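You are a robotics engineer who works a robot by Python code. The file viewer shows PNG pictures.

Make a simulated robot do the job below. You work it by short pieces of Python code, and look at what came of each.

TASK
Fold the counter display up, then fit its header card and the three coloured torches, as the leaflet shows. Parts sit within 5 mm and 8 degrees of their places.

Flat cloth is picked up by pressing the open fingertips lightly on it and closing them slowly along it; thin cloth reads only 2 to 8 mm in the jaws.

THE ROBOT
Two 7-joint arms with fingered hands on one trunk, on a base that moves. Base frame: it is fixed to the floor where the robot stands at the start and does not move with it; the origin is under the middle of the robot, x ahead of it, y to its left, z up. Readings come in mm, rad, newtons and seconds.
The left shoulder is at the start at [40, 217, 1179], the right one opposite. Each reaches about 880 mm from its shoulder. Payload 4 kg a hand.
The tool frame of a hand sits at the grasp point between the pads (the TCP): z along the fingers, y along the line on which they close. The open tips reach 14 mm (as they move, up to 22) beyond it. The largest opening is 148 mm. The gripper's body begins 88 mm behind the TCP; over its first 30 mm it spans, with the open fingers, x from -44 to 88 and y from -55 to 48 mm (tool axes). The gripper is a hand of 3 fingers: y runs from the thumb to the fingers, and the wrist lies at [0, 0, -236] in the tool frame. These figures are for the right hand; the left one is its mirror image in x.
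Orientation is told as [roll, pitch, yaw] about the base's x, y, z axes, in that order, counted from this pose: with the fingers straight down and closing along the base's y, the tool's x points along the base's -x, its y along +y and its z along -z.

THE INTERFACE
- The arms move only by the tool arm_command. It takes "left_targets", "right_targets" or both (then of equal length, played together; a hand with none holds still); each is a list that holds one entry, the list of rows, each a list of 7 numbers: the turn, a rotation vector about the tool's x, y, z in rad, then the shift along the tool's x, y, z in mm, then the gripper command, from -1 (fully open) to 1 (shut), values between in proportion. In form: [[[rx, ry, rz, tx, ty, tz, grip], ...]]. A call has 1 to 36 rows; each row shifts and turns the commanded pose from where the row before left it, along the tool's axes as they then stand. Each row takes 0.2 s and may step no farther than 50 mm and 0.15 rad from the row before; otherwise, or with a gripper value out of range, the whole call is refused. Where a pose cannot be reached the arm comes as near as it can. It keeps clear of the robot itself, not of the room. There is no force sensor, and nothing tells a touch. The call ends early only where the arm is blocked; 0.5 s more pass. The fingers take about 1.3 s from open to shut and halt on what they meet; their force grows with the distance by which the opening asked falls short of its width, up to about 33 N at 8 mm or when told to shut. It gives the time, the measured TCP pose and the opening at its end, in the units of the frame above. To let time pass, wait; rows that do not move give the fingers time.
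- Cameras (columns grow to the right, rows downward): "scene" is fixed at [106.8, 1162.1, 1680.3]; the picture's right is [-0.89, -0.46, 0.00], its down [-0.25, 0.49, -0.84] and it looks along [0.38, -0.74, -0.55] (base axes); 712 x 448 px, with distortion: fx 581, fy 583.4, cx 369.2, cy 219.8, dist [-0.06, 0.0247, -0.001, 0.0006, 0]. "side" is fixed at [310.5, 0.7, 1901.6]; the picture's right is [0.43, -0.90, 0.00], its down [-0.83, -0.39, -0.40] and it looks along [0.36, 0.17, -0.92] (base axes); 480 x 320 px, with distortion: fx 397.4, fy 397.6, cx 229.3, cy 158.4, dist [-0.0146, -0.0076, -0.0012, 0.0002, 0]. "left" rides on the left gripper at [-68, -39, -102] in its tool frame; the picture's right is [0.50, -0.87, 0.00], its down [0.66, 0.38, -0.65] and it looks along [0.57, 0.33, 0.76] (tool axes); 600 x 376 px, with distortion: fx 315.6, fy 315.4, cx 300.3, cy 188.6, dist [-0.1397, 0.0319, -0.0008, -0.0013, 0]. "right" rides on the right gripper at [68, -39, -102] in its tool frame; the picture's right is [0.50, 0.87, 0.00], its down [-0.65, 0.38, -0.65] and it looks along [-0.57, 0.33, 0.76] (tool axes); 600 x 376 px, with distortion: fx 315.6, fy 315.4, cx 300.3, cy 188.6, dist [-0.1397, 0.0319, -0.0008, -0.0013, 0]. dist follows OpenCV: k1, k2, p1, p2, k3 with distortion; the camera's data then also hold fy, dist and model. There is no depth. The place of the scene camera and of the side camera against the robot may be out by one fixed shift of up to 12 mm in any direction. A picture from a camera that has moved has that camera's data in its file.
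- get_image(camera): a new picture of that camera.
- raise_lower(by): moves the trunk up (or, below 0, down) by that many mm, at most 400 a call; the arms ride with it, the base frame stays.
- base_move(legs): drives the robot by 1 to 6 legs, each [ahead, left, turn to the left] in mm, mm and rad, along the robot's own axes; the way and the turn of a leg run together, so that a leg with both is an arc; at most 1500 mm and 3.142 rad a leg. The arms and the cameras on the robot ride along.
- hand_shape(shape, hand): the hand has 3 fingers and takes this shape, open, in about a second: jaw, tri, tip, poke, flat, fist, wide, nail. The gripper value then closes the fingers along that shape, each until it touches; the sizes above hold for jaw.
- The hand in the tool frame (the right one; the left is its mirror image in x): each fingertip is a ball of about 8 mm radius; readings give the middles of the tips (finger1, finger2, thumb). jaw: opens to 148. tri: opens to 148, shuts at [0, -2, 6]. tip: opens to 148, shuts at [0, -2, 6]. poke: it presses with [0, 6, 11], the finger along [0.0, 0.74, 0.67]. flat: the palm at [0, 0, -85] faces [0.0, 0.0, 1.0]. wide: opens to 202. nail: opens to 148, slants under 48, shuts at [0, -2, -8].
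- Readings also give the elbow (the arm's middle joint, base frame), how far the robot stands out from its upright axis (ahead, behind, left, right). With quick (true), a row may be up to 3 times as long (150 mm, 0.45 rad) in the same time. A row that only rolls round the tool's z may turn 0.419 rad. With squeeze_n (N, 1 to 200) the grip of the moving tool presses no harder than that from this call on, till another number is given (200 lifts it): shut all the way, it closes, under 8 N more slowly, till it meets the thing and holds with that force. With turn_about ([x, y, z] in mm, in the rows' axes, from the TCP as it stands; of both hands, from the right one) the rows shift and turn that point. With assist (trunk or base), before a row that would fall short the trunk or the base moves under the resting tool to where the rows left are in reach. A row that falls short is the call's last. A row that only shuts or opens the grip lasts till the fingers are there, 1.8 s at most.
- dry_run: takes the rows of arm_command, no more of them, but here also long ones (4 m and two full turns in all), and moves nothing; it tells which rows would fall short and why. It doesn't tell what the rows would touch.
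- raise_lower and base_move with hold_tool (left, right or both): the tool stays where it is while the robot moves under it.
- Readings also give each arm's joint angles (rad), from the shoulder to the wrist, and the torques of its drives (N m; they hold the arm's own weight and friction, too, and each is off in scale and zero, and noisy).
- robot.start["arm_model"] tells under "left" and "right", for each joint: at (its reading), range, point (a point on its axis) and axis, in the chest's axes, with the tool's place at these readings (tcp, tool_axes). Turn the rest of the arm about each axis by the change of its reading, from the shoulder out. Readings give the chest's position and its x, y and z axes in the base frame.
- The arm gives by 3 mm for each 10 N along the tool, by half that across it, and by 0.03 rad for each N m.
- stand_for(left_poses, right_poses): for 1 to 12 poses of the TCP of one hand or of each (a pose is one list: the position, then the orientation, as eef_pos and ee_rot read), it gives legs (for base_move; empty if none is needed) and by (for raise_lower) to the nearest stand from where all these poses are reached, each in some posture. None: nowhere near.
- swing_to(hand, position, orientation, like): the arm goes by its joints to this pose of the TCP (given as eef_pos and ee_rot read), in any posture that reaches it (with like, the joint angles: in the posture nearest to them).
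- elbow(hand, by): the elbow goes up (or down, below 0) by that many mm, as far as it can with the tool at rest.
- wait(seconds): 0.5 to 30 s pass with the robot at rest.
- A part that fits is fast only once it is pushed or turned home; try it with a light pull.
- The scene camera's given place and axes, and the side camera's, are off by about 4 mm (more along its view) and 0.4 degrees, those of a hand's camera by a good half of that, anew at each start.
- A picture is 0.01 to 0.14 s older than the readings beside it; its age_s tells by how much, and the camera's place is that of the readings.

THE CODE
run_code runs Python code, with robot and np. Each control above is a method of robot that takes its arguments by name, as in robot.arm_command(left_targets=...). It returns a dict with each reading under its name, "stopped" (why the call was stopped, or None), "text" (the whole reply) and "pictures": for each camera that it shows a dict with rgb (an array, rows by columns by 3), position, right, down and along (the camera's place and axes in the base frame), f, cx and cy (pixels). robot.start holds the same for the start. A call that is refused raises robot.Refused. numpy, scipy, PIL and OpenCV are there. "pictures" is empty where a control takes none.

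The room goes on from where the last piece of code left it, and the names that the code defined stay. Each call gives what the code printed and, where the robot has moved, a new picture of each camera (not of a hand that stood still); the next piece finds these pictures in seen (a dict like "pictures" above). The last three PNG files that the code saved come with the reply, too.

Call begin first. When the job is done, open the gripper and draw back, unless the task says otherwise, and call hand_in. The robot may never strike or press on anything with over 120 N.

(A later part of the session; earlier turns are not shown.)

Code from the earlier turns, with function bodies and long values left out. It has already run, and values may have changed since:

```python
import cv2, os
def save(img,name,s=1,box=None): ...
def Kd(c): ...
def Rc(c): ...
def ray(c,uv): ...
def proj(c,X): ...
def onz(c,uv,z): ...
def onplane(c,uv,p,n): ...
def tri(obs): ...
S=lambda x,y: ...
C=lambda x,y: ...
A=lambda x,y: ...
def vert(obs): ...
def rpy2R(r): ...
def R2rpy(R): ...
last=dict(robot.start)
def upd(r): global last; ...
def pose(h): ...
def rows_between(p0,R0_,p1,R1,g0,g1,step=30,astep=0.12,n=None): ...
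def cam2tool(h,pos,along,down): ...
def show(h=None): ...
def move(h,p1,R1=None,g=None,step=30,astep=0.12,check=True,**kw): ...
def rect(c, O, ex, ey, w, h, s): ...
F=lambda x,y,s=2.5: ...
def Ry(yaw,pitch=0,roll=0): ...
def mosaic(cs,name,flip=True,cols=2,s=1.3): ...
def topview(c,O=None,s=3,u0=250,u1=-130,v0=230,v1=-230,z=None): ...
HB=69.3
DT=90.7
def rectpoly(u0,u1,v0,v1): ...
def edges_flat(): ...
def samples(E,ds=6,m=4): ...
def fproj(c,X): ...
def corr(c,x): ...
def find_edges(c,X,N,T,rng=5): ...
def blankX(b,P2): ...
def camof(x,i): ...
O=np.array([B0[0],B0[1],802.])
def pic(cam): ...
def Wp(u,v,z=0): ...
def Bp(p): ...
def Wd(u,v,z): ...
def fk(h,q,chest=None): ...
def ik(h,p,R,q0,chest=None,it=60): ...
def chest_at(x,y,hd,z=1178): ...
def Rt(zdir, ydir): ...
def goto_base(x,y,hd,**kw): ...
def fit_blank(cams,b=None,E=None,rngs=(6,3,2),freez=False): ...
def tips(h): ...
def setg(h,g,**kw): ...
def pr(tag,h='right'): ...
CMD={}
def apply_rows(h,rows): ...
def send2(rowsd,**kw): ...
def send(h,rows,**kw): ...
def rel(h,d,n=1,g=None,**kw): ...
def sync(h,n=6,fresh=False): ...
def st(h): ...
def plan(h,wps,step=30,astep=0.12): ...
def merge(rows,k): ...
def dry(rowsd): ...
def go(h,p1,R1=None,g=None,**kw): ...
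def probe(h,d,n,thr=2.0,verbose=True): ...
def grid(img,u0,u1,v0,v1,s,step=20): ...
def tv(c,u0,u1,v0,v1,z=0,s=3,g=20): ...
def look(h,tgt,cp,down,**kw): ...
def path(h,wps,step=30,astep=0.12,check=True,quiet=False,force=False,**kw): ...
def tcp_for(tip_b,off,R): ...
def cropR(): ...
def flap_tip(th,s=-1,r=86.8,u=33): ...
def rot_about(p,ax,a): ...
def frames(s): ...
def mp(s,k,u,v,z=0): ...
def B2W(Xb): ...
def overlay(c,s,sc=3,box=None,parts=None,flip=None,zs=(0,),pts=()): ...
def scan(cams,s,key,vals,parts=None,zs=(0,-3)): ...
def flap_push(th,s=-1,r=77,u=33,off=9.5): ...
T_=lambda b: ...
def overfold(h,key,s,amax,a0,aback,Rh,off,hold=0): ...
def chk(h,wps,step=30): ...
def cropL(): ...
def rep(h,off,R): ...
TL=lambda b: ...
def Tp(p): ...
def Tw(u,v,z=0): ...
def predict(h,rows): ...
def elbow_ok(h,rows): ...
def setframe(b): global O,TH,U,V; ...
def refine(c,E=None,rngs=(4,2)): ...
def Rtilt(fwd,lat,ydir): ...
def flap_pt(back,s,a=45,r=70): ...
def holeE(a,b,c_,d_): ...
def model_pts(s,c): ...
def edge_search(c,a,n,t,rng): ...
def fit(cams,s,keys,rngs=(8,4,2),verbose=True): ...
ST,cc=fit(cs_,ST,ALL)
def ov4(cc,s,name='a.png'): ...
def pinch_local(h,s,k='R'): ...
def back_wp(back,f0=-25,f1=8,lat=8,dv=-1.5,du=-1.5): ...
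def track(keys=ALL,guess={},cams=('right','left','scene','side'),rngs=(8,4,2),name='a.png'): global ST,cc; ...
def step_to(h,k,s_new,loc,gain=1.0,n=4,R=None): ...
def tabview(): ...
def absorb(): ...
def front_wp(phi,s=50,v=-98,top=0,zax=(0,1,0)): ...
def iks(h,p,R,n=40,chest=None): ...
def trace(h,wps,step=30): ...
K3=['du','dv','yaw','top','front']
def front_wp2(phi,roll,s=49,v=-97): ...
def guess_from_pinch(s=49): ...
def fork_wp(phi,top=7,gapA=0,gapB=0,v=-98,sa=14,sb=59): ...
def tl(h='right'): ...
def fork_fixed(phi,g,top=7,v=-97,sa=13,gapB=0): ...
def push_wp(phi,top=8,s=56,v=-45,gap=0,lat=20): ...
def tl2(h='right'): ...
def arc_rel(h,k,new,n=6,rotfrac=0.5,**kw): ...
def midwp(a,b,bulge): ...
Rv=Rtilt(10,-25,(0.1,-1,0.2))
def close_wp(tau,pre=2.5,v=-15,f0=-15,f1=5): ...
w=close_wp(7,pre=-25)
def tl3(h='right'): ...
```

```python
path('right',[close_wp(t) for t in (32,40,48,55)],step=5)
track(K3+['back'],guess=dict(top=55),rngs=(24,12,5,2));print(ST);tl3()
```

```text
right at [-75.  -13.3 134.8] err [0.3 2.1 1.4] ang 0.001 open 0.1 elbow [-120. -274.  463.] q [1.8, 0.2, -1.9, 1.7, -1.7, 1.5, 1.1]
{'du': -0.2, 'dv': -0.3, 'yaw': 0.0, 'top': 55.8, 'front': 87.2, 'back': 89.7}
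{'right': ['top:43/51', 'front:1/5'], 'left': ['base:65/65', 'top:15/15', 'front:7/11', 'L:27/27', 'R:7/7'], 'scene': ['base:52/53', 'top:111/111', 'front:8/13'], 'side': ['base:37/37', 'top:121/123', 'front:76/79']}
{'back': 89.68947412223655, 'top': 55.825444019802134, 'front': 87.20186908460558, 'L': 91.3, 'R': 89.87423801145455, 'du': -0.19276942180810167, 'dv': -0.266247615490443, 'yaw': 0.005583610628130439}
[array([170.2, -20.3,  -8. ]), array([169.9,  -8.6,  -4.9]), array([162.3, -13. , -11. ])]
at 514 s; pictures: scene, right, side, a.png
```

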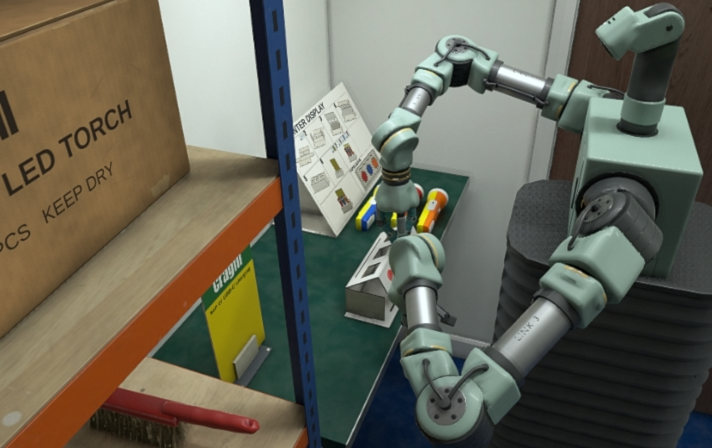

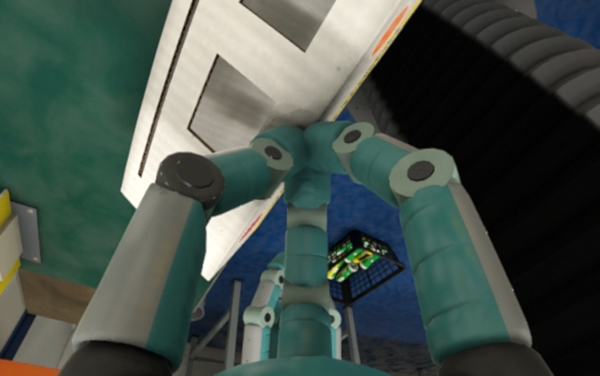

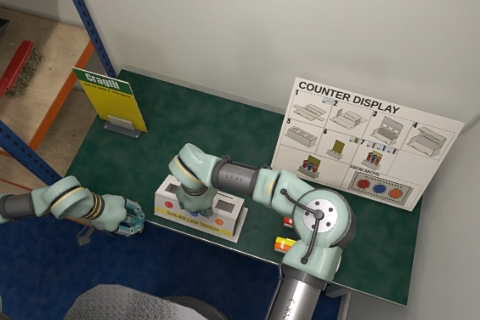

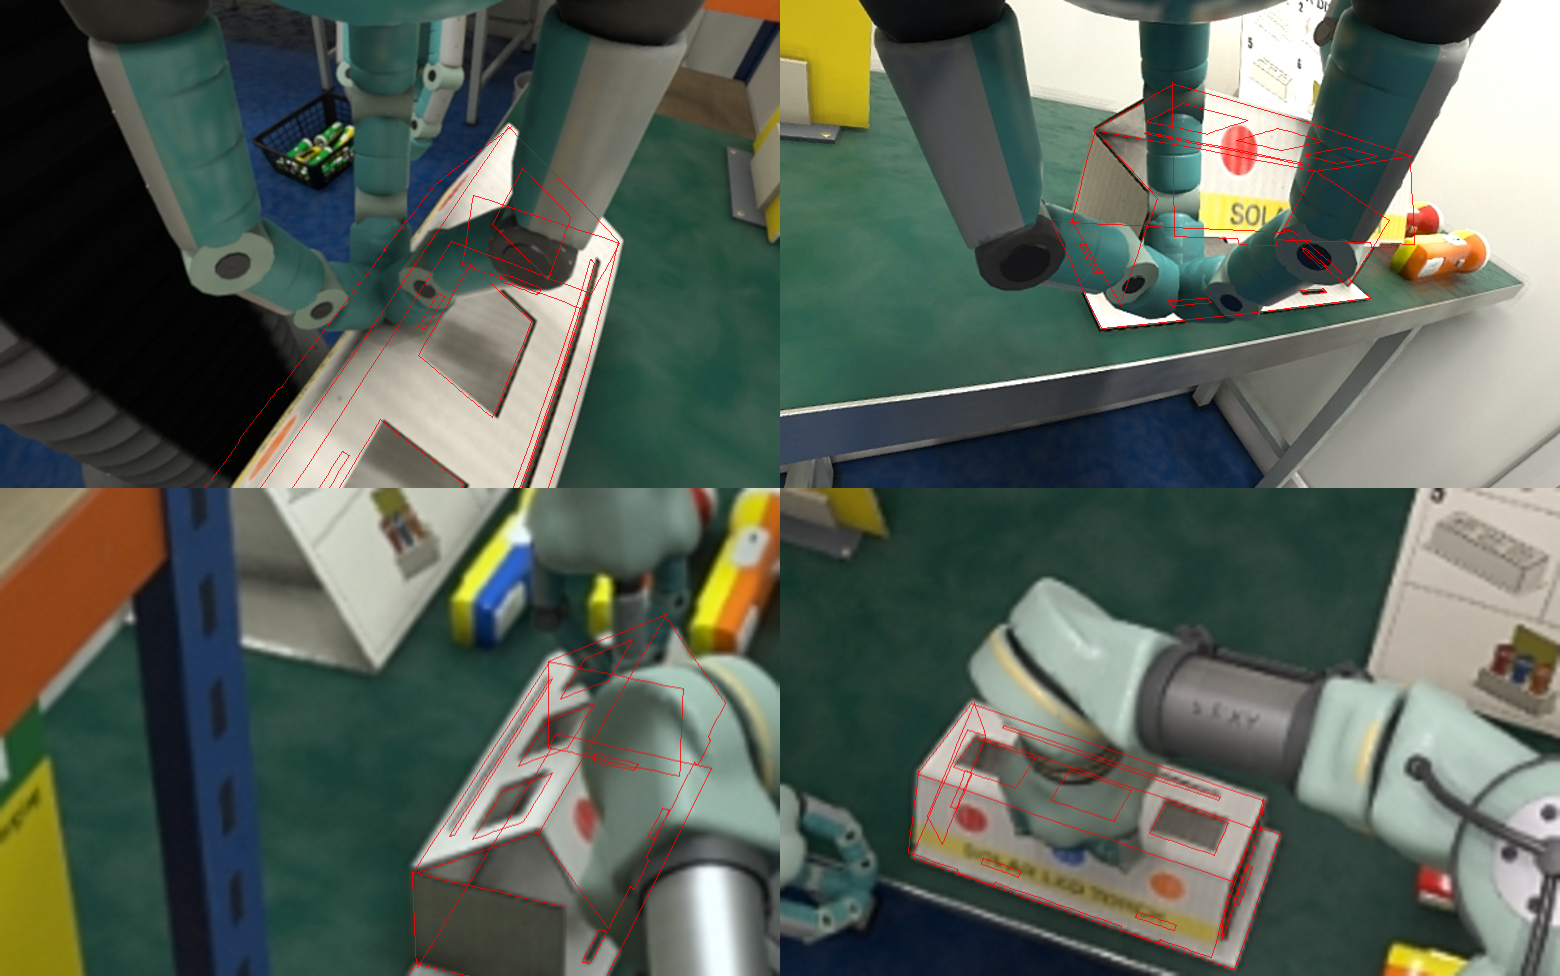

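```python
p,R=CMD['left'];print(Bp(p),[Bp(R[:,i]+O).round(2) for i in range(3)])
c=pic('left');print(Bp(c['position']))
p1=p+Wd(-25,55,5)
print(chk('left',[(p1,R)]))
for t in [[-71,41,6],[71,41,6],[0,-82,6]]: print(Bp(p1+R@np.array(t)).round(0))
```

```text
[-150.  135.   75.] [array([0.99, 0.12, 0.12]), array([ 0.06, -0.9 ,  0.44]), array([ 0.16, -0.42, -0.89])]
[-238.09  208.84  142.39]
left pred q [ 0.66  1.11 -0.83  2.36 -2.27  1.53  2.25] elbow [-368.  494.  251.] wrist [-207.  269.  290.] dry True
None
[-242.  142.   84.]
[-102.  159.  101.]
[-179.  261.   39.]
at 514 s; pictures: scene, side
```

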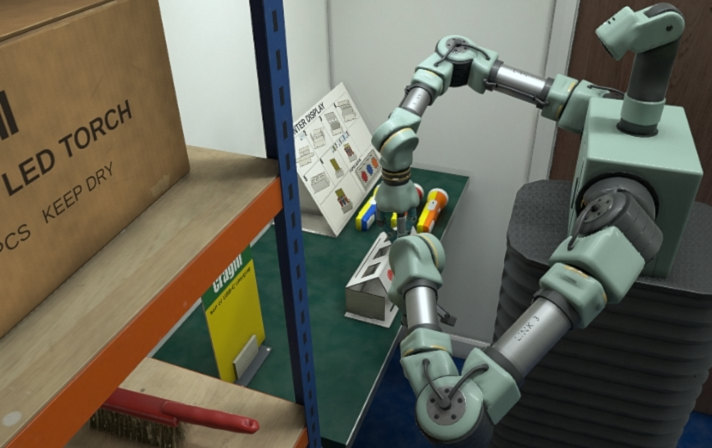

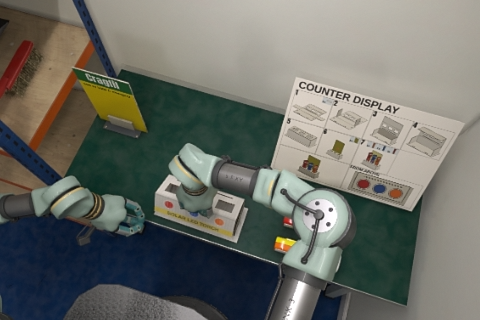

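```python
p1=p+Wd(-5,40,0)
go('left',p1,R)
setg('left',-1)
track(K3+['back'],rngs=(8,4,2));print(ST)
save(cc[1]['rgb'],'b.png',2)
```

```text
left at [-157.   177.5   78.4] err [-2.   2.5  3.4] ang 0.005 open 0.0 elbow [-357.  502.  240.] q [0.7, 1.0, -0.8, 2.3, -2.3, 1.6, 2.2]
{'du': -0.2, 'dv': -0.5, 'yaw': 0.0, 'top': 56.2, 'front': 87.4, 'back': 89.8}
{'right': ['top:44/51', 'front:0/4'], 'left': ['base:106/106', 'top:15/17', 'front:30/45', 'L:35/35', 'R:8/10'], 'scene': ['base:37/37', 'top:117/117', 'front:5/13'], 'side': ['base:104/104', 'top:122/123', 'front:76/79']}
{'back': 89.81495904889934, 'top': 56.21401336208139, 'front': 87.42902397684475, 'L': 91.3, 'R': 89.87423801145455, 'du': -0.19561281495426747, 'dv': -0.48819625917807097, 'yaw': 0.012993781638558605}
at 516 s; pictures: scene, left, side, a.png, b.png
```

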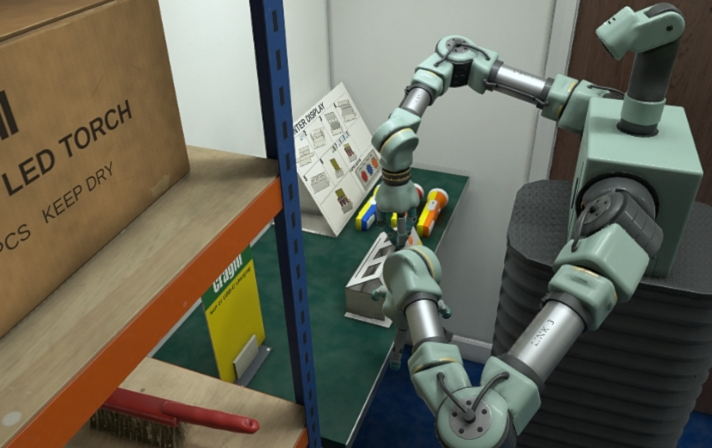

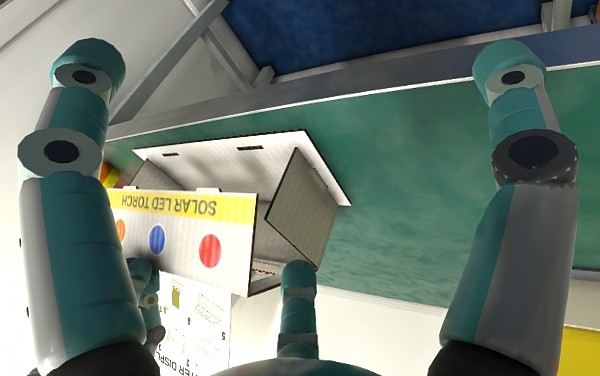

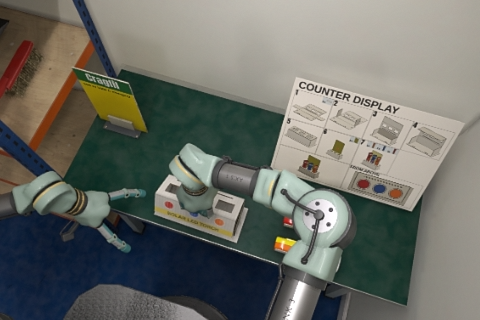

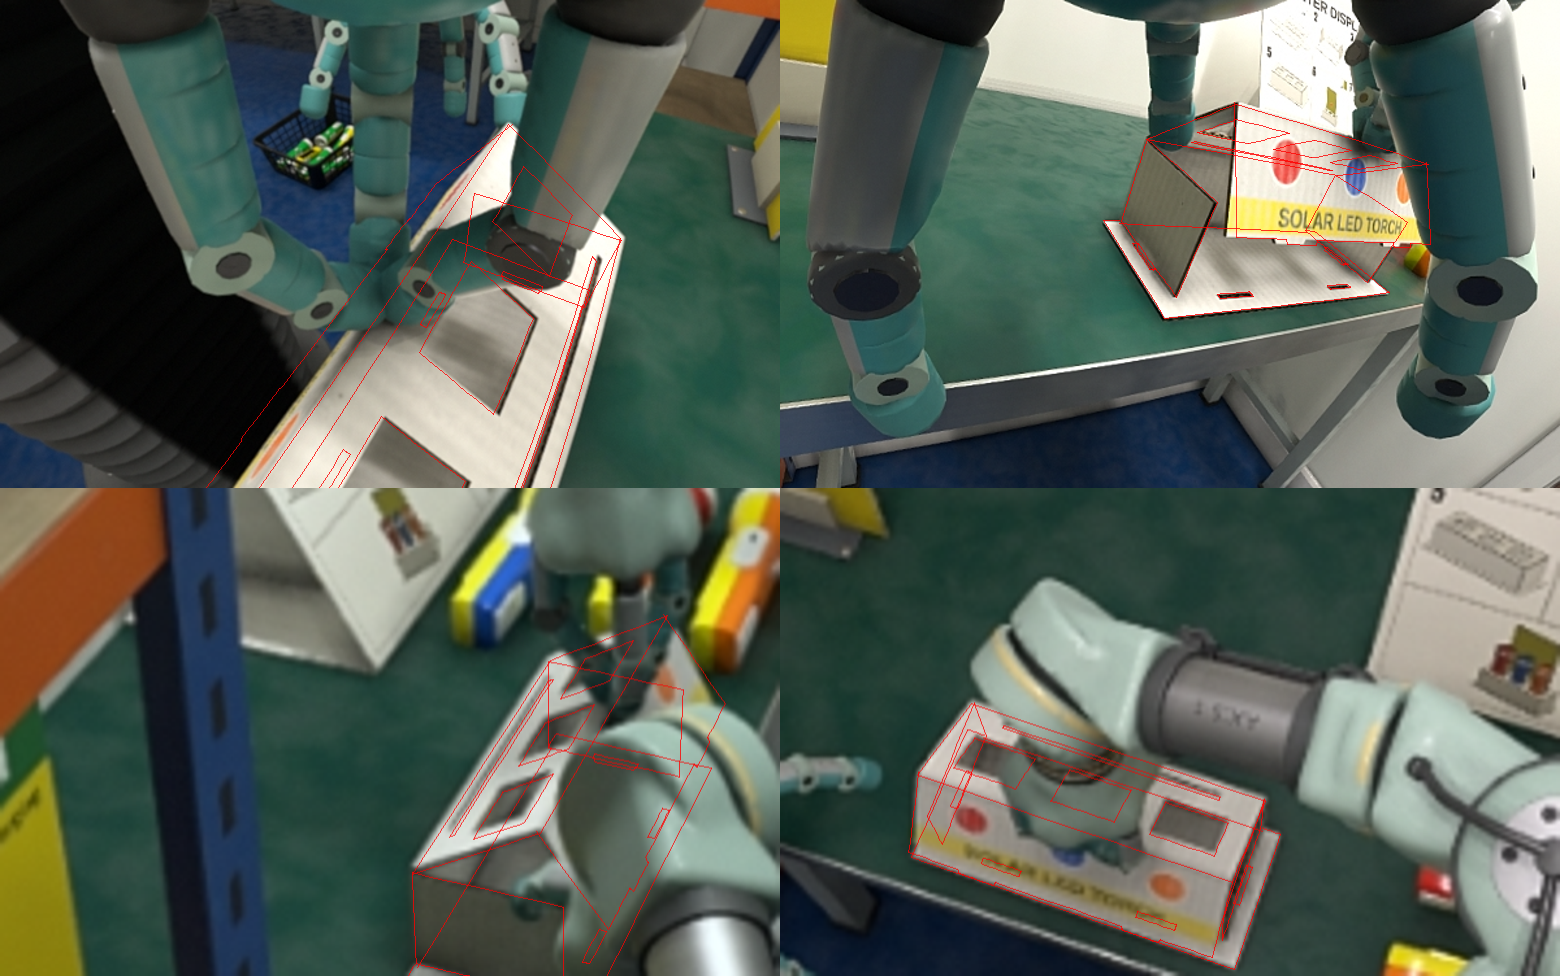

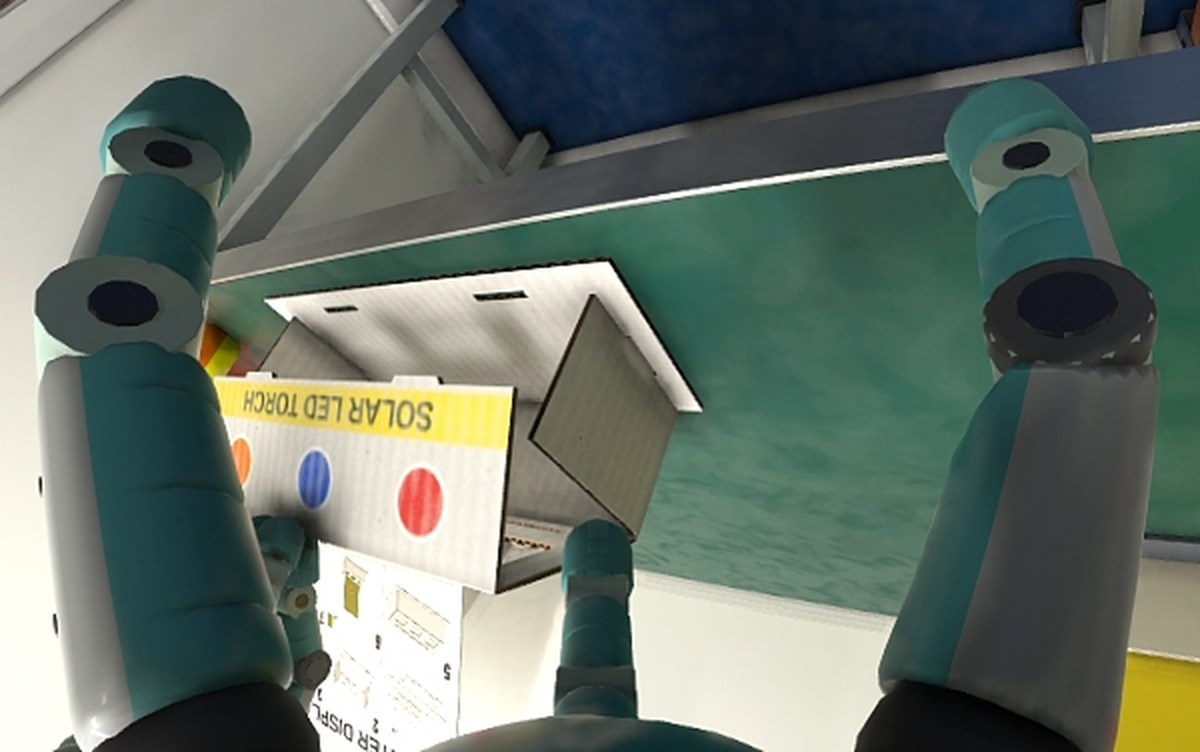

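```python
path('right',[close_wp(t) for t in (62,68,74,80)],step=5)
track(K3+['back'],guess=dict(top=80),rngs=(16,10,5,2));print(ST);tl3()
c=cc[1];im=np.ascontiguousarray(c['rgb'][::-1,::-1]);save(im,'b.png',5,(240,90,520,280))
```

```text
right at [-92.8 -14.8  95.3] err [-0.8  0.7 -1.4] ang 0.005 open 0.1 elbow [-117. -272.  442.] q [1.8, 0.2, -2.0, 1.9, -1.9, 1.4, 1.3]
{'du': -0.8, 'dv': -0.5, 'yaw': -0.0, 'top': 82.9, 'front': 78.7, 'back': 90.4}
{'right': ['top:39/49'], 'left': ['base:101/101', 'top:100/103', 'front:14/38', 'L:20/25'], 'scene': ['base:37/37', 'top:102/104'], 'side': ['base:36/39', 'top:73/84', 'front:14/65']}
{'back': 90.37121938653601, 'top': 82.9479002771713, 'front': 78.65759045066721, 'L': 91.3, 'R': 89.87423801145455, 'du': -0.8377107049339996, 'dv': -0.5159325556317856, 'yaw': -0.016005929960023754}
[array([165.5, -21.9, -12.7]), array([166.7, -11.1, -10.8]), array([158.4, -14.9, -12.7])]
at 519 s; pictures: scene, right, side, a.png, b.png
```

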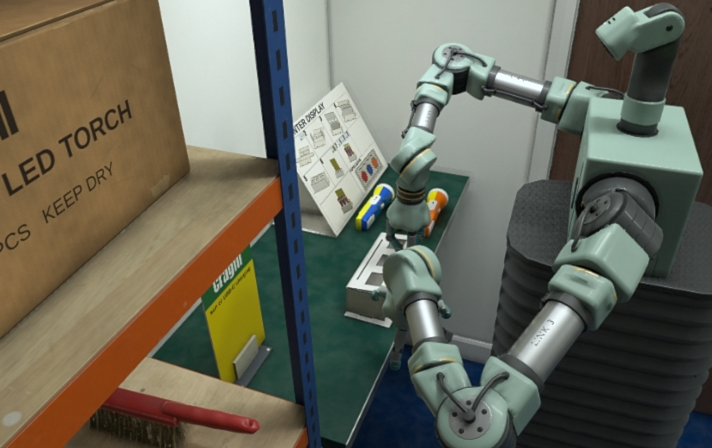

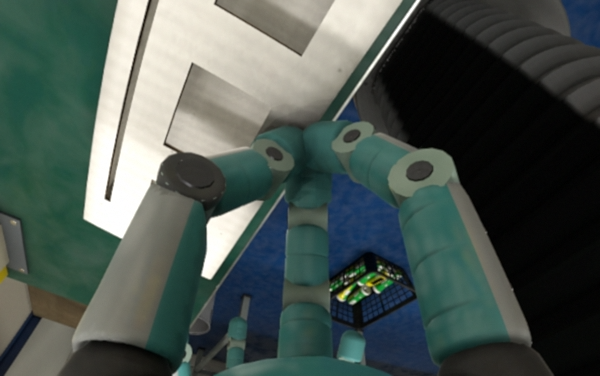

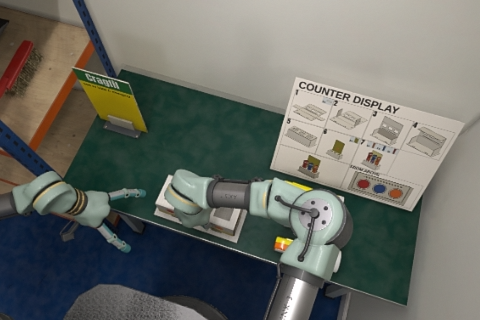

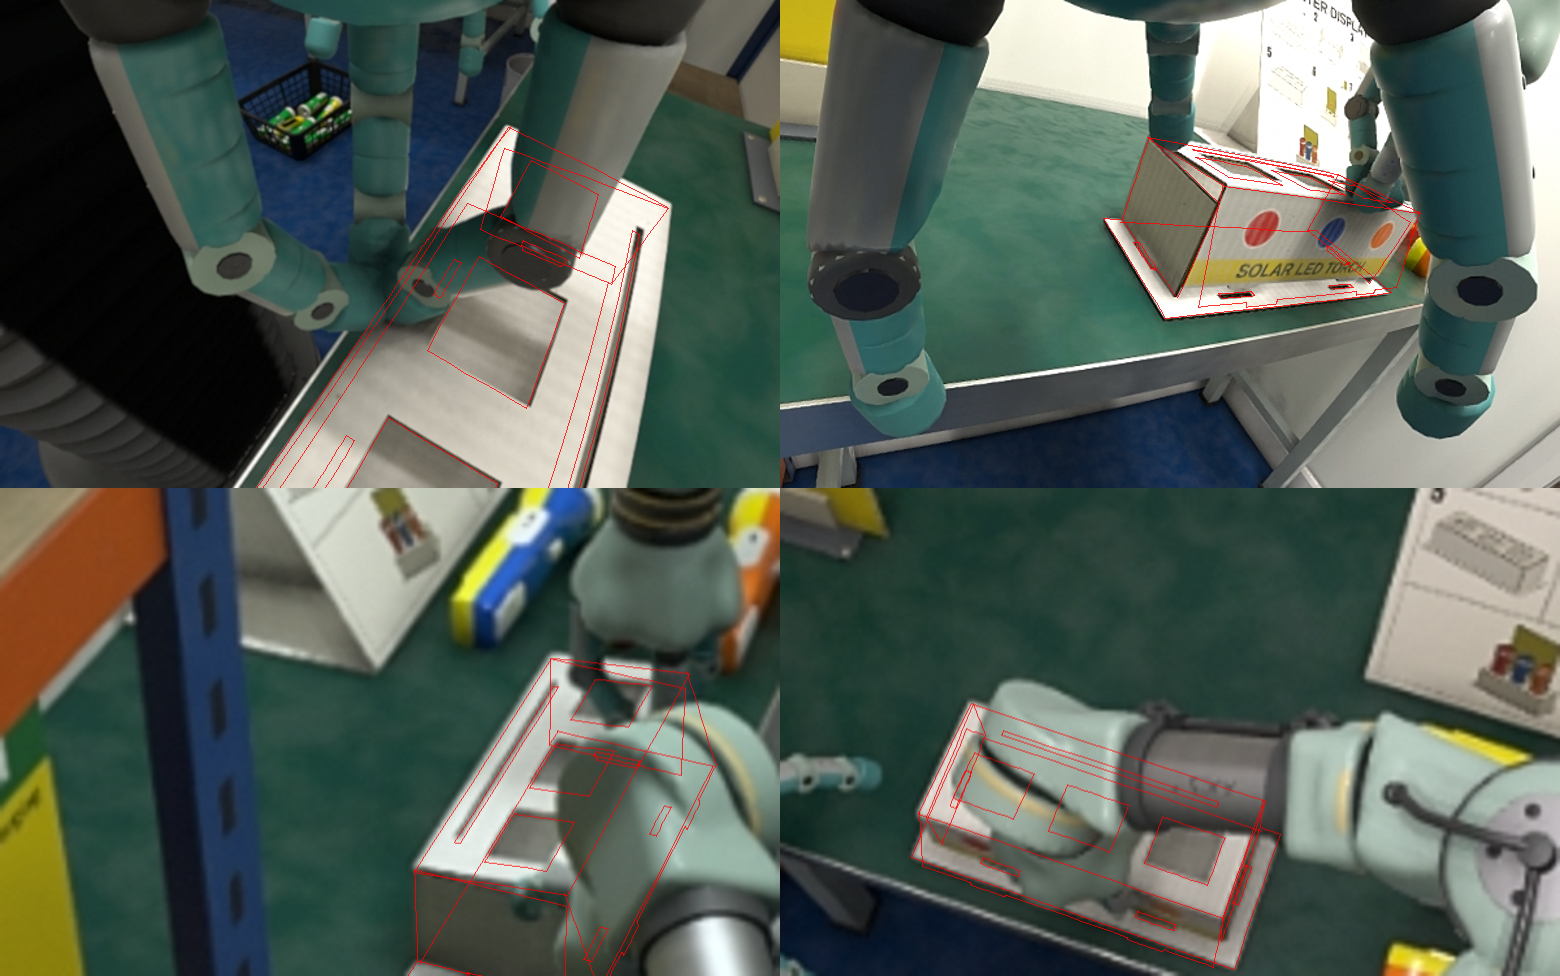

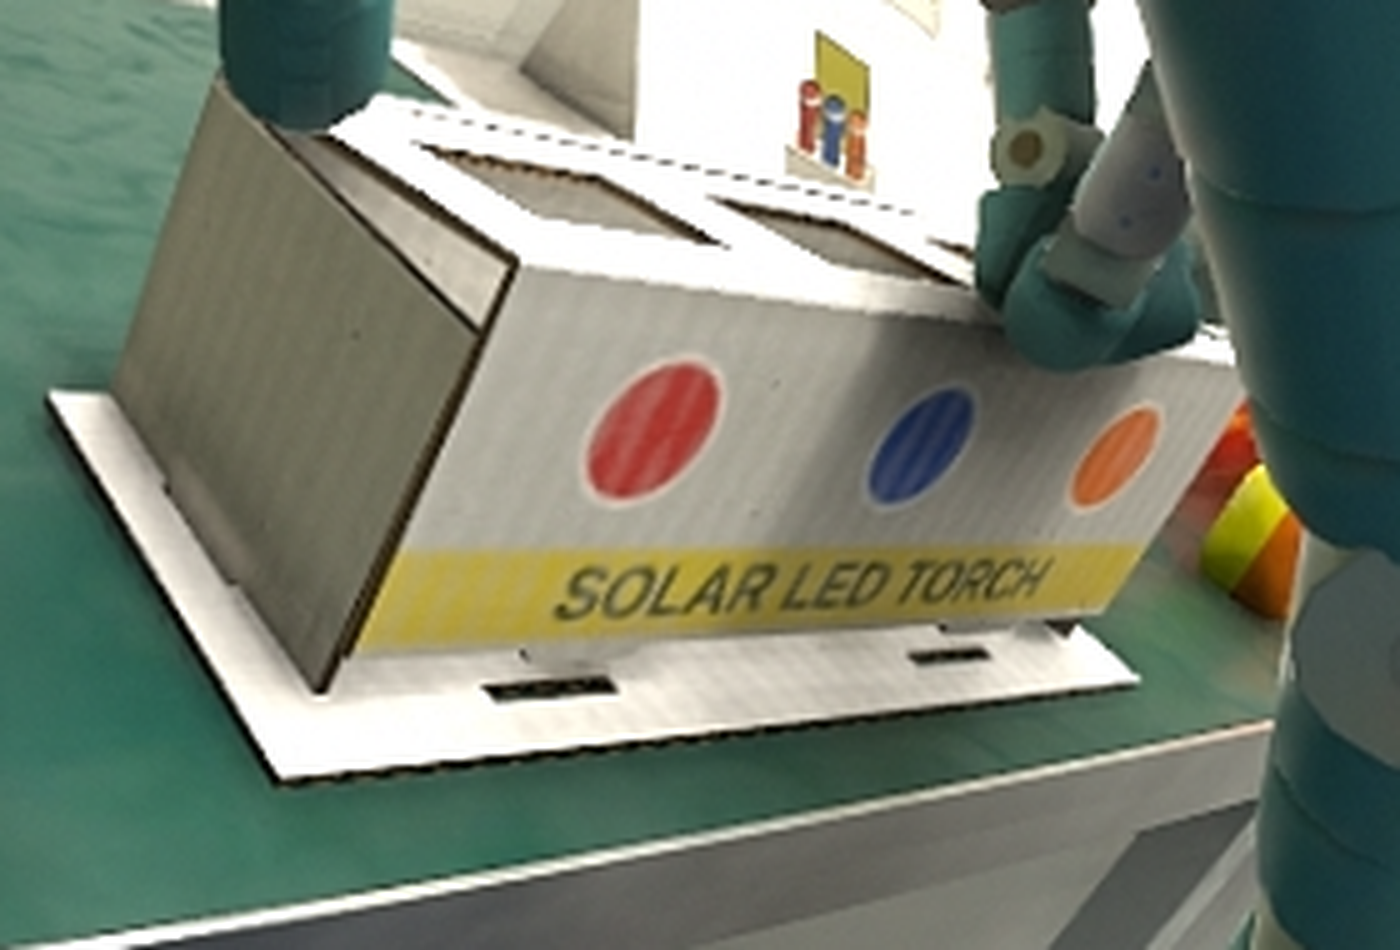

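```python
track(K3+['back'],guess=dict(top=82.9,front=96),rngs=(5,3,2),name=None);print(ST)
path('right',[close_wp(t) for t in (82,84.5)],step=3)
track(K3+['back'],guess=dict(top=86,front=93),rngs=(5,3,2));print(ST);tl3()
c=cc[1];im=np.ascontiguousarray(c['rgb'][::-1,::-1]);save(im,'b.png',5,(240,90,520,280))
```

```text
{'du': -1.0, 'dv': -0.6, 'yaw': 0.0, 'top': 83.1, 'front': 93.8, 'back': 90.0}
{'right': ['top:37/51'], 'left': ['base:105/106', 'top:99/103', 'front:22/40', 'L:11/17'], 'scene': ['base:38/38', 'top:104/106', 'front:0/1'], 'side': ['base:95/98', 'top:73/83', 'front:14/21']}
{'back': 90.00042457398855, 'top': 83.09308254334327, 'front': 93.79693738545339, 'L': 91.3, 'R': 89.87423801145455, 'du': -1.0341275929606664, 'dv': -0.5949510801166434, 'yaw': 0.017733356875256026}
right at [-93.3 -15.3  90.8] err [0.7 0.4 1.2] ang 0.005 open 0.1 elbow [-115. -276.  444.] q [1.8, 0.2, -2.0, 1.9, -2.0, 1.4, 1.3]
{'du': -1.0, 'dv': -0.6, 'yaw': 0.1, 'top': 86.3, 'front': 94.9, 'back': 89.9}
{'right': ['top:37/50'], 'left': ['base:104/106', 'top:105/107', 'front:39/41', 'L:11/12'], 'scene': ['base:38/38', 'top:100/103', 'front:1/1'], 'side': ['base:91/91', 'top:66/78', 'front:10/17']}
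{'back': 89.91971361805831, 'top': 86.33147842559055, 'front': 94.85289095542754, 'L': 91.3, 'R': 89.87423801145455, 'du': -0.9680162170080459, 'dv': -0.6037033028545915, 'yaw': 0.0923318266014007}
[array([165.4, -22.1, -13. ]), array([168. , -11.7, -11.3]), array([158.6, -14.2, -14. ])]
at 520 s; pictures: scene, right, side, a.png, b.png
```

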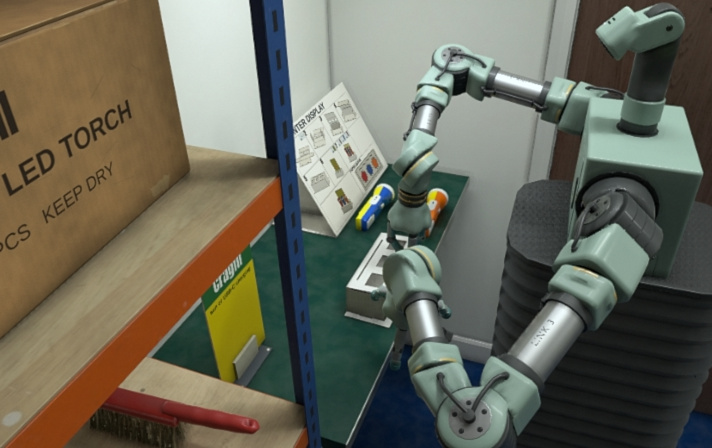

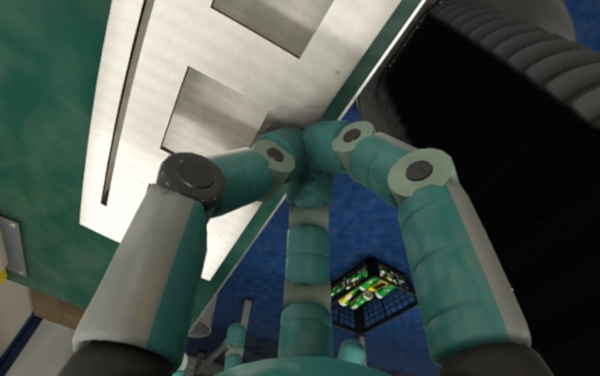

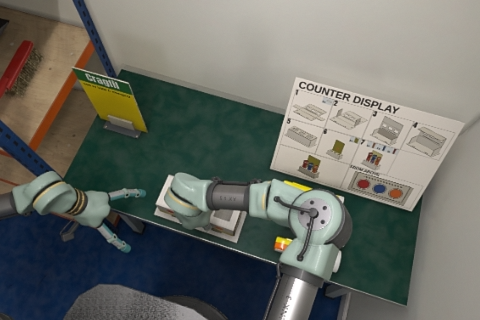

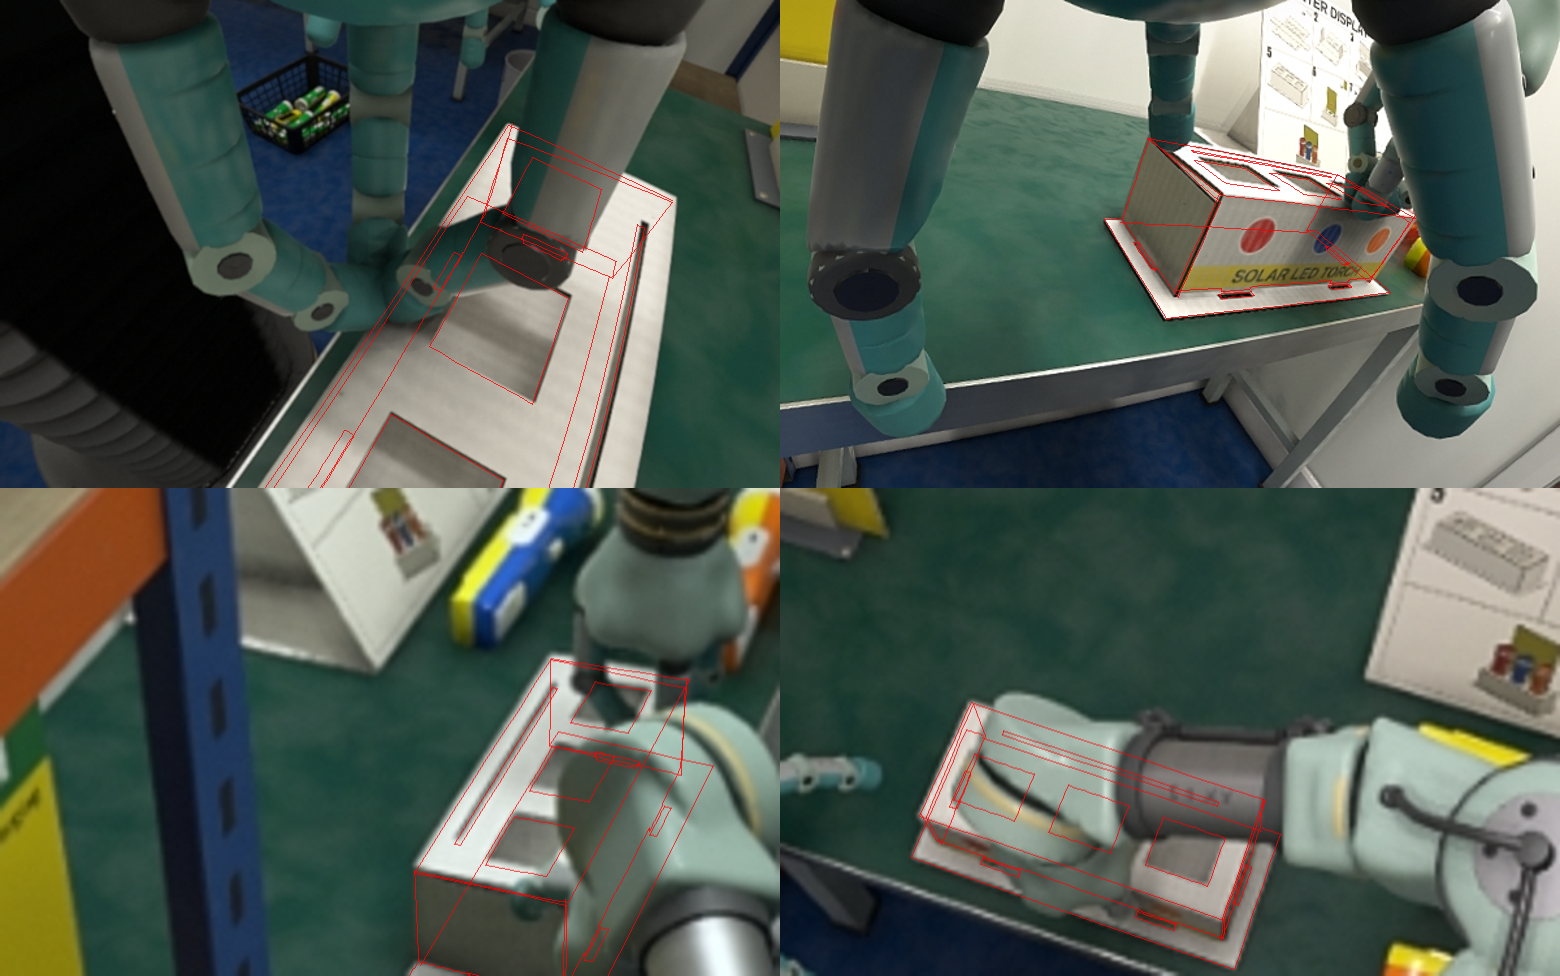

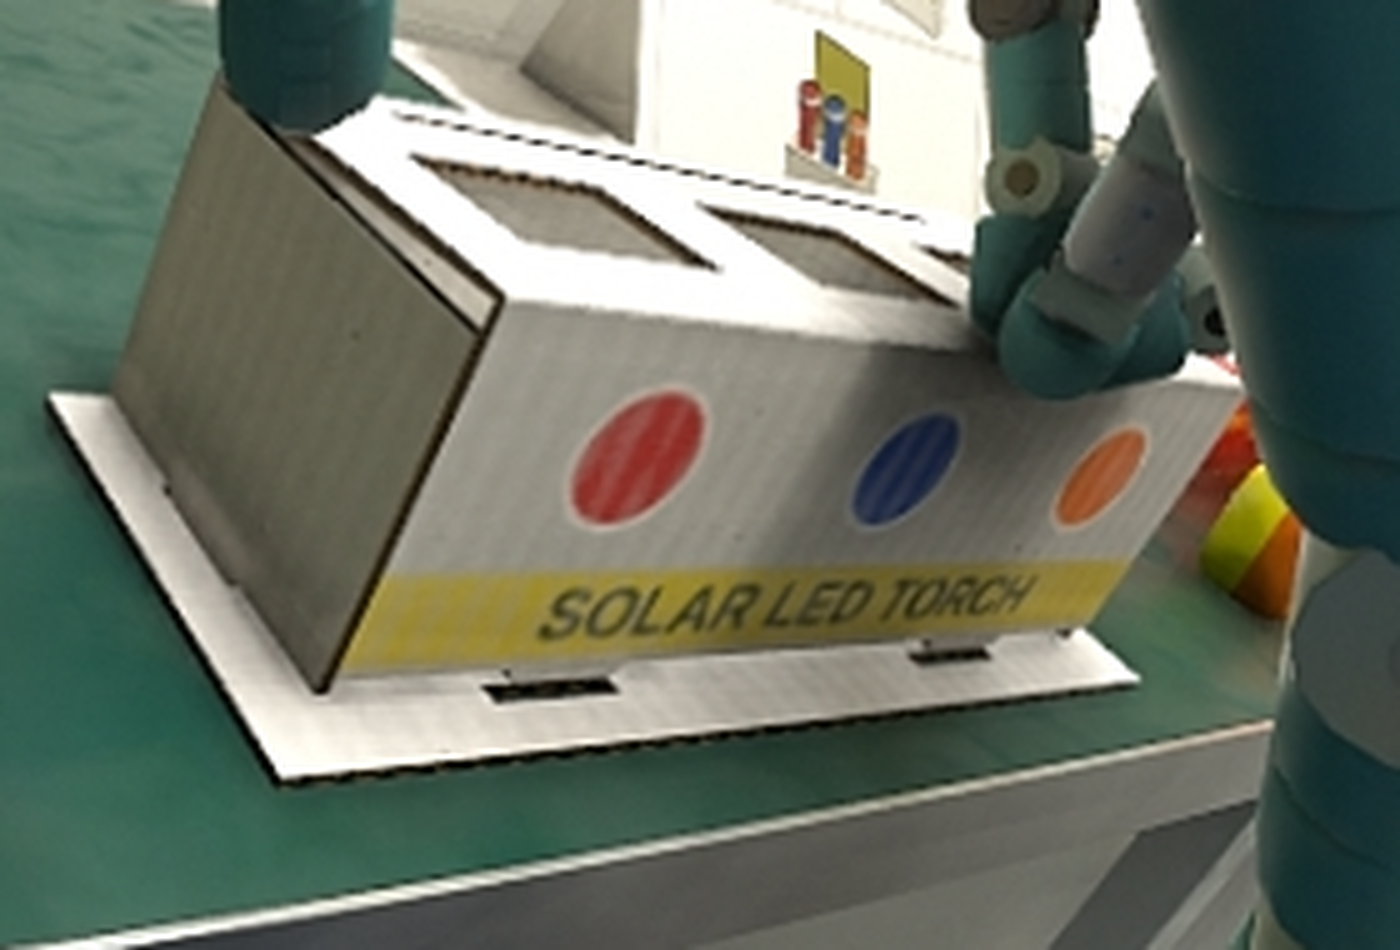

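```python
def shot(box=(290,170,470,260),s=4):
    c=pic('left');im=np.ascontiguousarray(c['rgb'][::-1,::-1]);x0,y0,x1,y1=box
    return cv2.resize(im[y0:y1,x0:x1],None,fx=s,fy=s,interpolation=cv2.INTER_CUBIC)
ims=[]
for i in range(4):
    rel('right',(0,0,-2));st('right');print(last['right_joint torques']);ims.append(shot())
from PIL import Image
Image.fromarray(np.vstack([np.hstack(ims[:2]),np.hstack(ims[2:])])).save('b.png')
track(K3+['back'],guess=dict(top=89,front=91),rngs=(5,3,2));print(ST);tl3()
```

```text
right at [-93.2 -15.8  87.4] err [ 0.8 -0.1 -0.2] ang 0.005 open 0.1 elbow [-113. -273.  440.] q [1.8, 0.2, -2.0, 1.9, -2.0, 1.4, 1.3]
[16.17, -0.64, 4.67, -1.13, 0.32, -0.11, 0.0]
right at [-93.7 -15.9  85.9] err [ 0.3 -0.3  0.3] ang 0.004 open 0.1 elbow [-115. -269.  436.] q [1.8, 0.2, -2.0, 1.9, -2.0, 1.4, 1.3]
[16.02, 0.61, 4.05, -0.47, 0.25, 0.15, 0.12]
right at [-93.2 -14.8  87.5] err [0.8 0.9 3.9] ang 0.006 open 0.1 elbow [-116. -269.  437.] q [1.8, 0.2, -2.0, 1.9, -2.0, 1.4, 1.3]
[14.42, -0.75, 3.77, -0.59, 0.4, 0.1, 0.08]
right at [-93.9 -16.   85.2] err [ 0.1 -0.4  3.6] ang 0.005 open 0.1 elbow [-116. -269.  437.] q [1.8, 0.2, -2.0, 1.9, -2.0, 1.4, 1.3]
[14.32, 0.27, 2.79, -0.19, 0.43, -0.05, 0.11]
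{'du': -0.6, 'dv': -0.2, 'yaw': 0.1, 'top': 89.0, 'front': 91.1, 'back': 90.1}
{'right': ['top:40/51'], 'left': ['base:107/107', 'top:111/116', 'front:27/27', 'L:23/24'], 'scene': ['base:37/37', 'top:93/95', 'front:3/3', 'L:1/1'], 'side': ['base:89/89', 'top:68/77', 'front:8/14']}
{'back': 90.12450649564323, 'top': 88.98299589849138, 'front': 91.12325916461707, 'L': 91.3, 'R': 89.87423801145455, 'du': -0.5580749594354634, 'dv': -0.1989203157934928, 'yaw': 0.11062575337391134}
[array([165.4, -23.2, -12.1]), array([167.6, -12.9, -10.4]), array([158.5, -15.4, -12.9])]
at 523 s; pictures: scene, right, side, b.png, a.png
```

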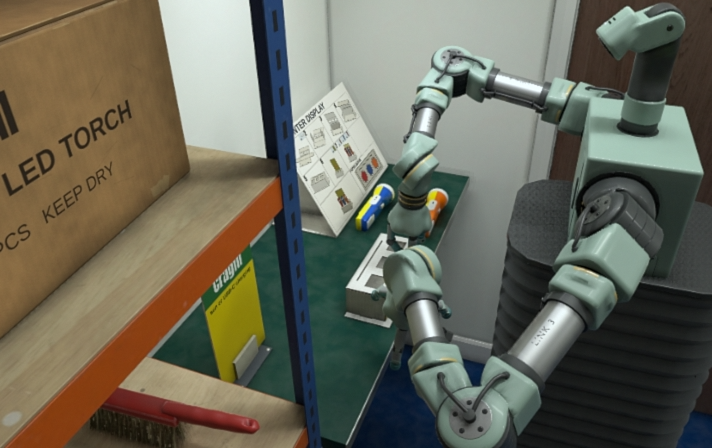

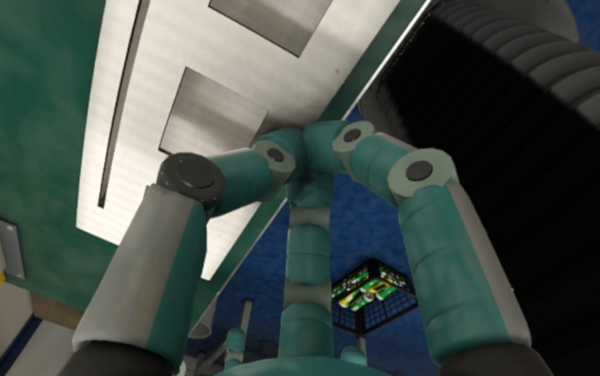

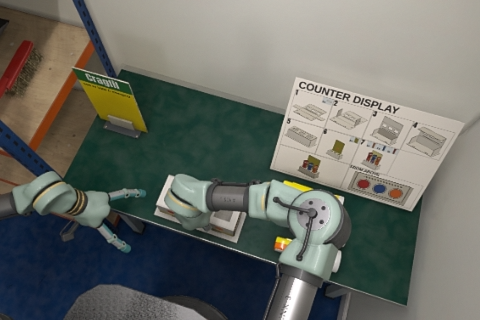

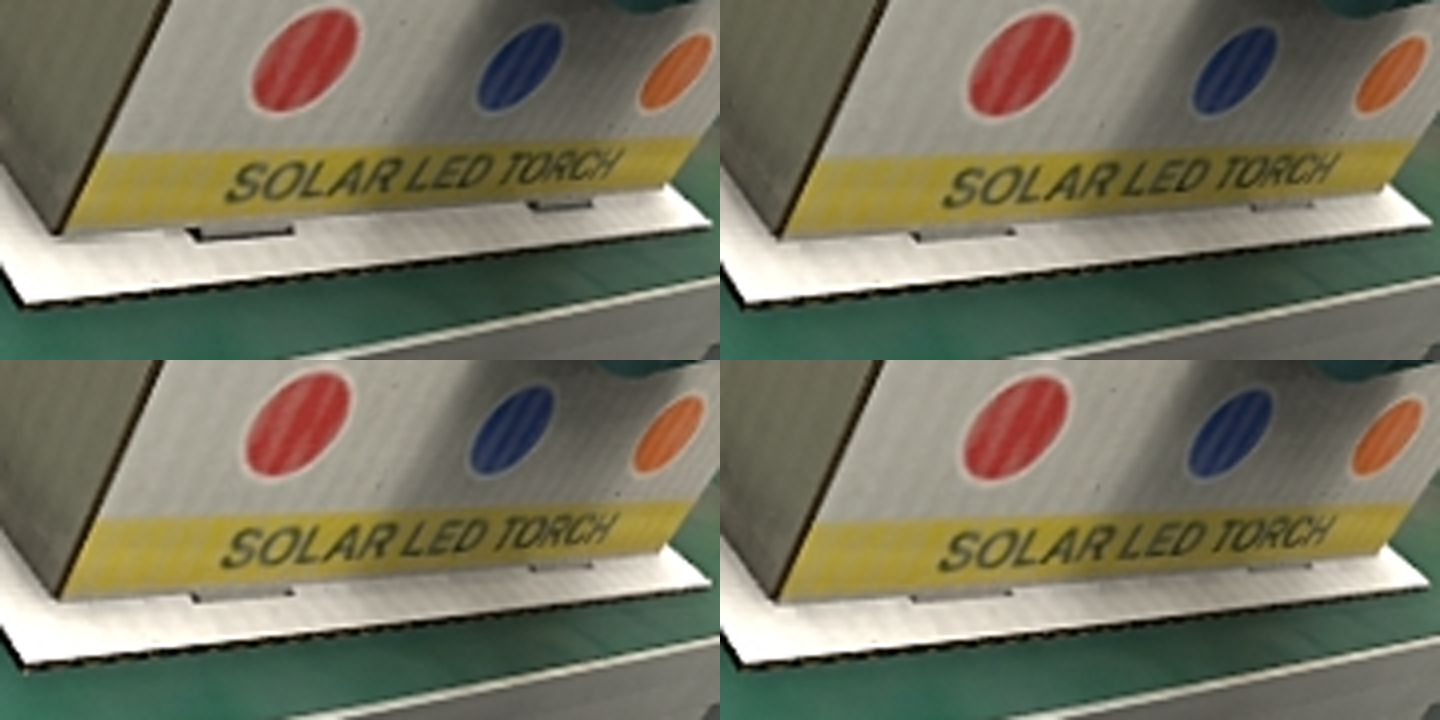

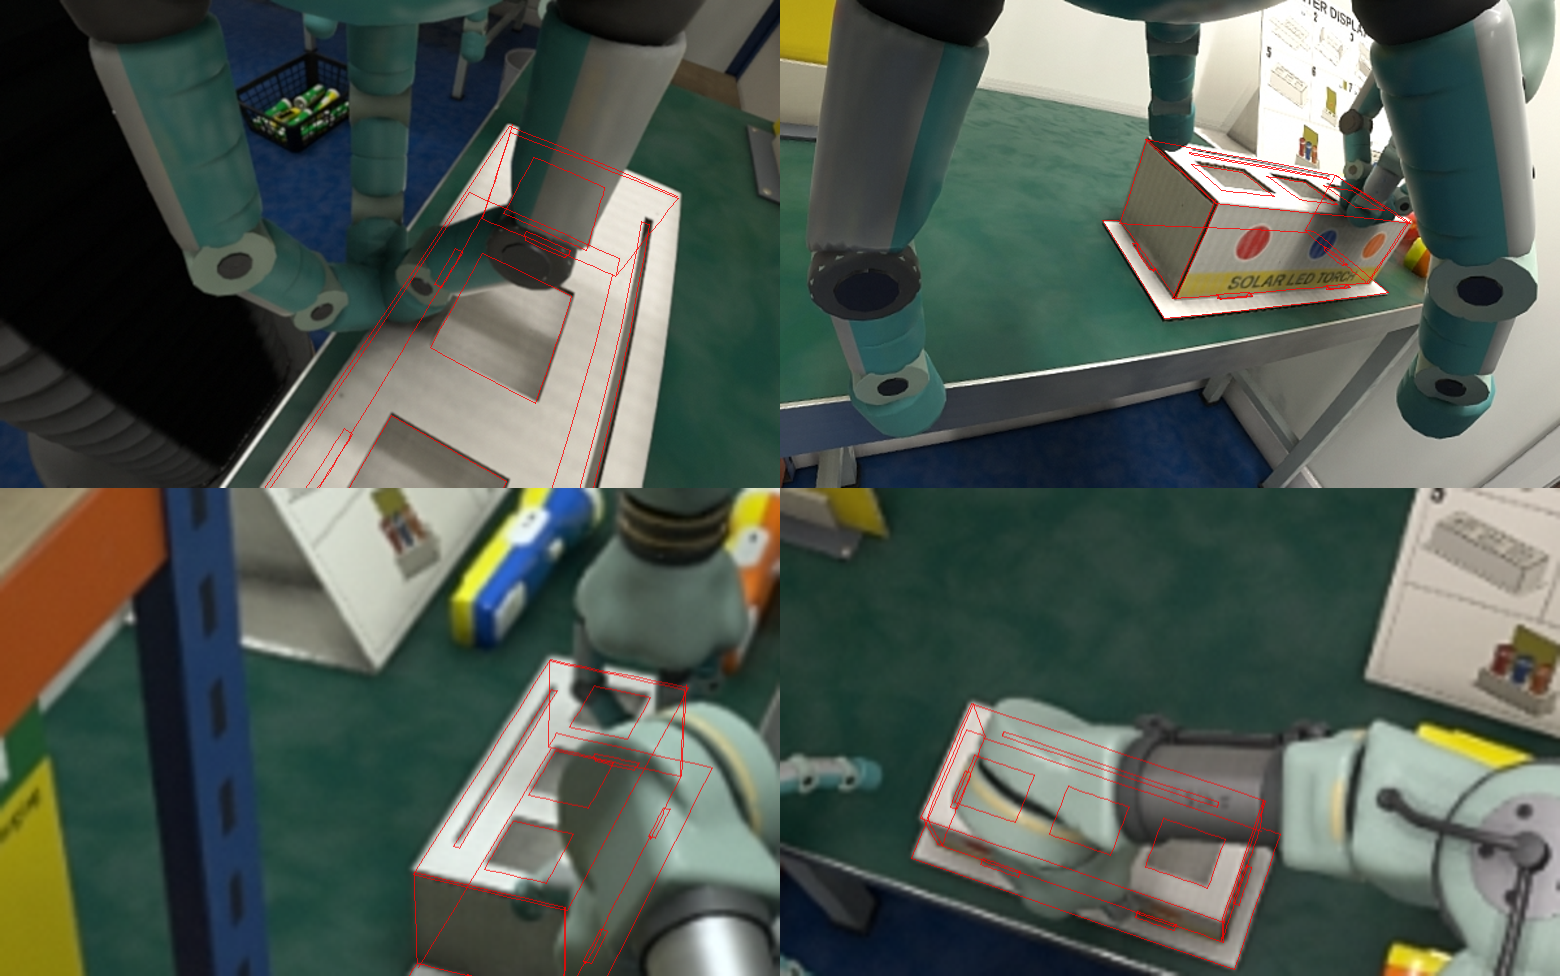

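```python
ims=[]
for i in range(4):
    rel('right',(0.5,0,-2));st('right');print(last['right_joint torques']);ims.append(shot())
Image.fromarray(np.vstack([np.hstack(ims[:2]),np.hstack(ims[2:])])).save('b.png')
track(K3+['back'],guess=dict(top=89.5,front=90.5),rngs=(5,3,2),name=None);print(ST);tl3()
```

```text
right at [-93.5 -15.9  84.9] err [ 0.  -0.3  5.3] ang 0.006 open 0.1 elbow [-116. -271.  432.] q [1.8, 0.2, -2.0, 1.9, -2.0, 1.4, 1.3]
[13.19, -1.32, 3.2, -0.85, 0.4, -0.4, 0.01]
right at [-92.8 -14.3  85.5] err [0.2 1.3 7.9] ang 0.008 open 0.1 elbow [-115. -268.  437.] q [1.8, 0.2, -2.0, 1.9, -2.0, 1.4, 1.3]
[11.29, -1.4, 2.25, -0.8, 0.18, -0.81, 0.0]
right at [-92.3 -16.2  84.1] err [ 0.2 -0.5  8.5] ang 0.007 open 0.1 elbow [-112. -270.  434.] q [1.8, 0.2, -2.0, 1.9, -2.0, 1.4, 1.3]
[10.06, -1.85, 1.61, -0.91, 0.18, -0.96, 0.05]
right at [-92.1 -16.1  84. ] err [-0.1 -0.5 10.4] ang 0.008 open 0.1 elbow [-112. -270.  434.] q [1.8, 0.2, -2.0, 1.9, -2.0, 1.4, 1.3]
[8.51, -2.14, 0.91, -0.96, 0.11, -1.1, 0.03]
{'du': -0.3, 'dv': -0.5, 'yaw': 0.1, 'top': 89.8, 'front': 90.2, 'back': 90.0}
{'right': ['top:33/47'], 'left': ['base:107/107', 'top:109/112', 'front:27/27', 'L:12/12'], 'scene': ['base:37/37', 'top:91/93', 'front:4/4', 'L:1/1'], 'side': ['base:88/88', 'top:67/76', 'front:9/14']}
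{'back': 89.98480474044011, 'top': 89.80660722317943, 'front': 90.16491050534258, 'L': 91.3, 'R': 89.87423801145455, 'du': -0.28320912588975317, 'dv': -0.51896487308621, 'yaw': 0.13690513613920507}
[array([164.6, -21.5, -11.6]), array([166.1, -12.6, -10.4]), array([157.7, -15.7, -13.3])]
at 525 s; pictures: scene, side, b.png
```

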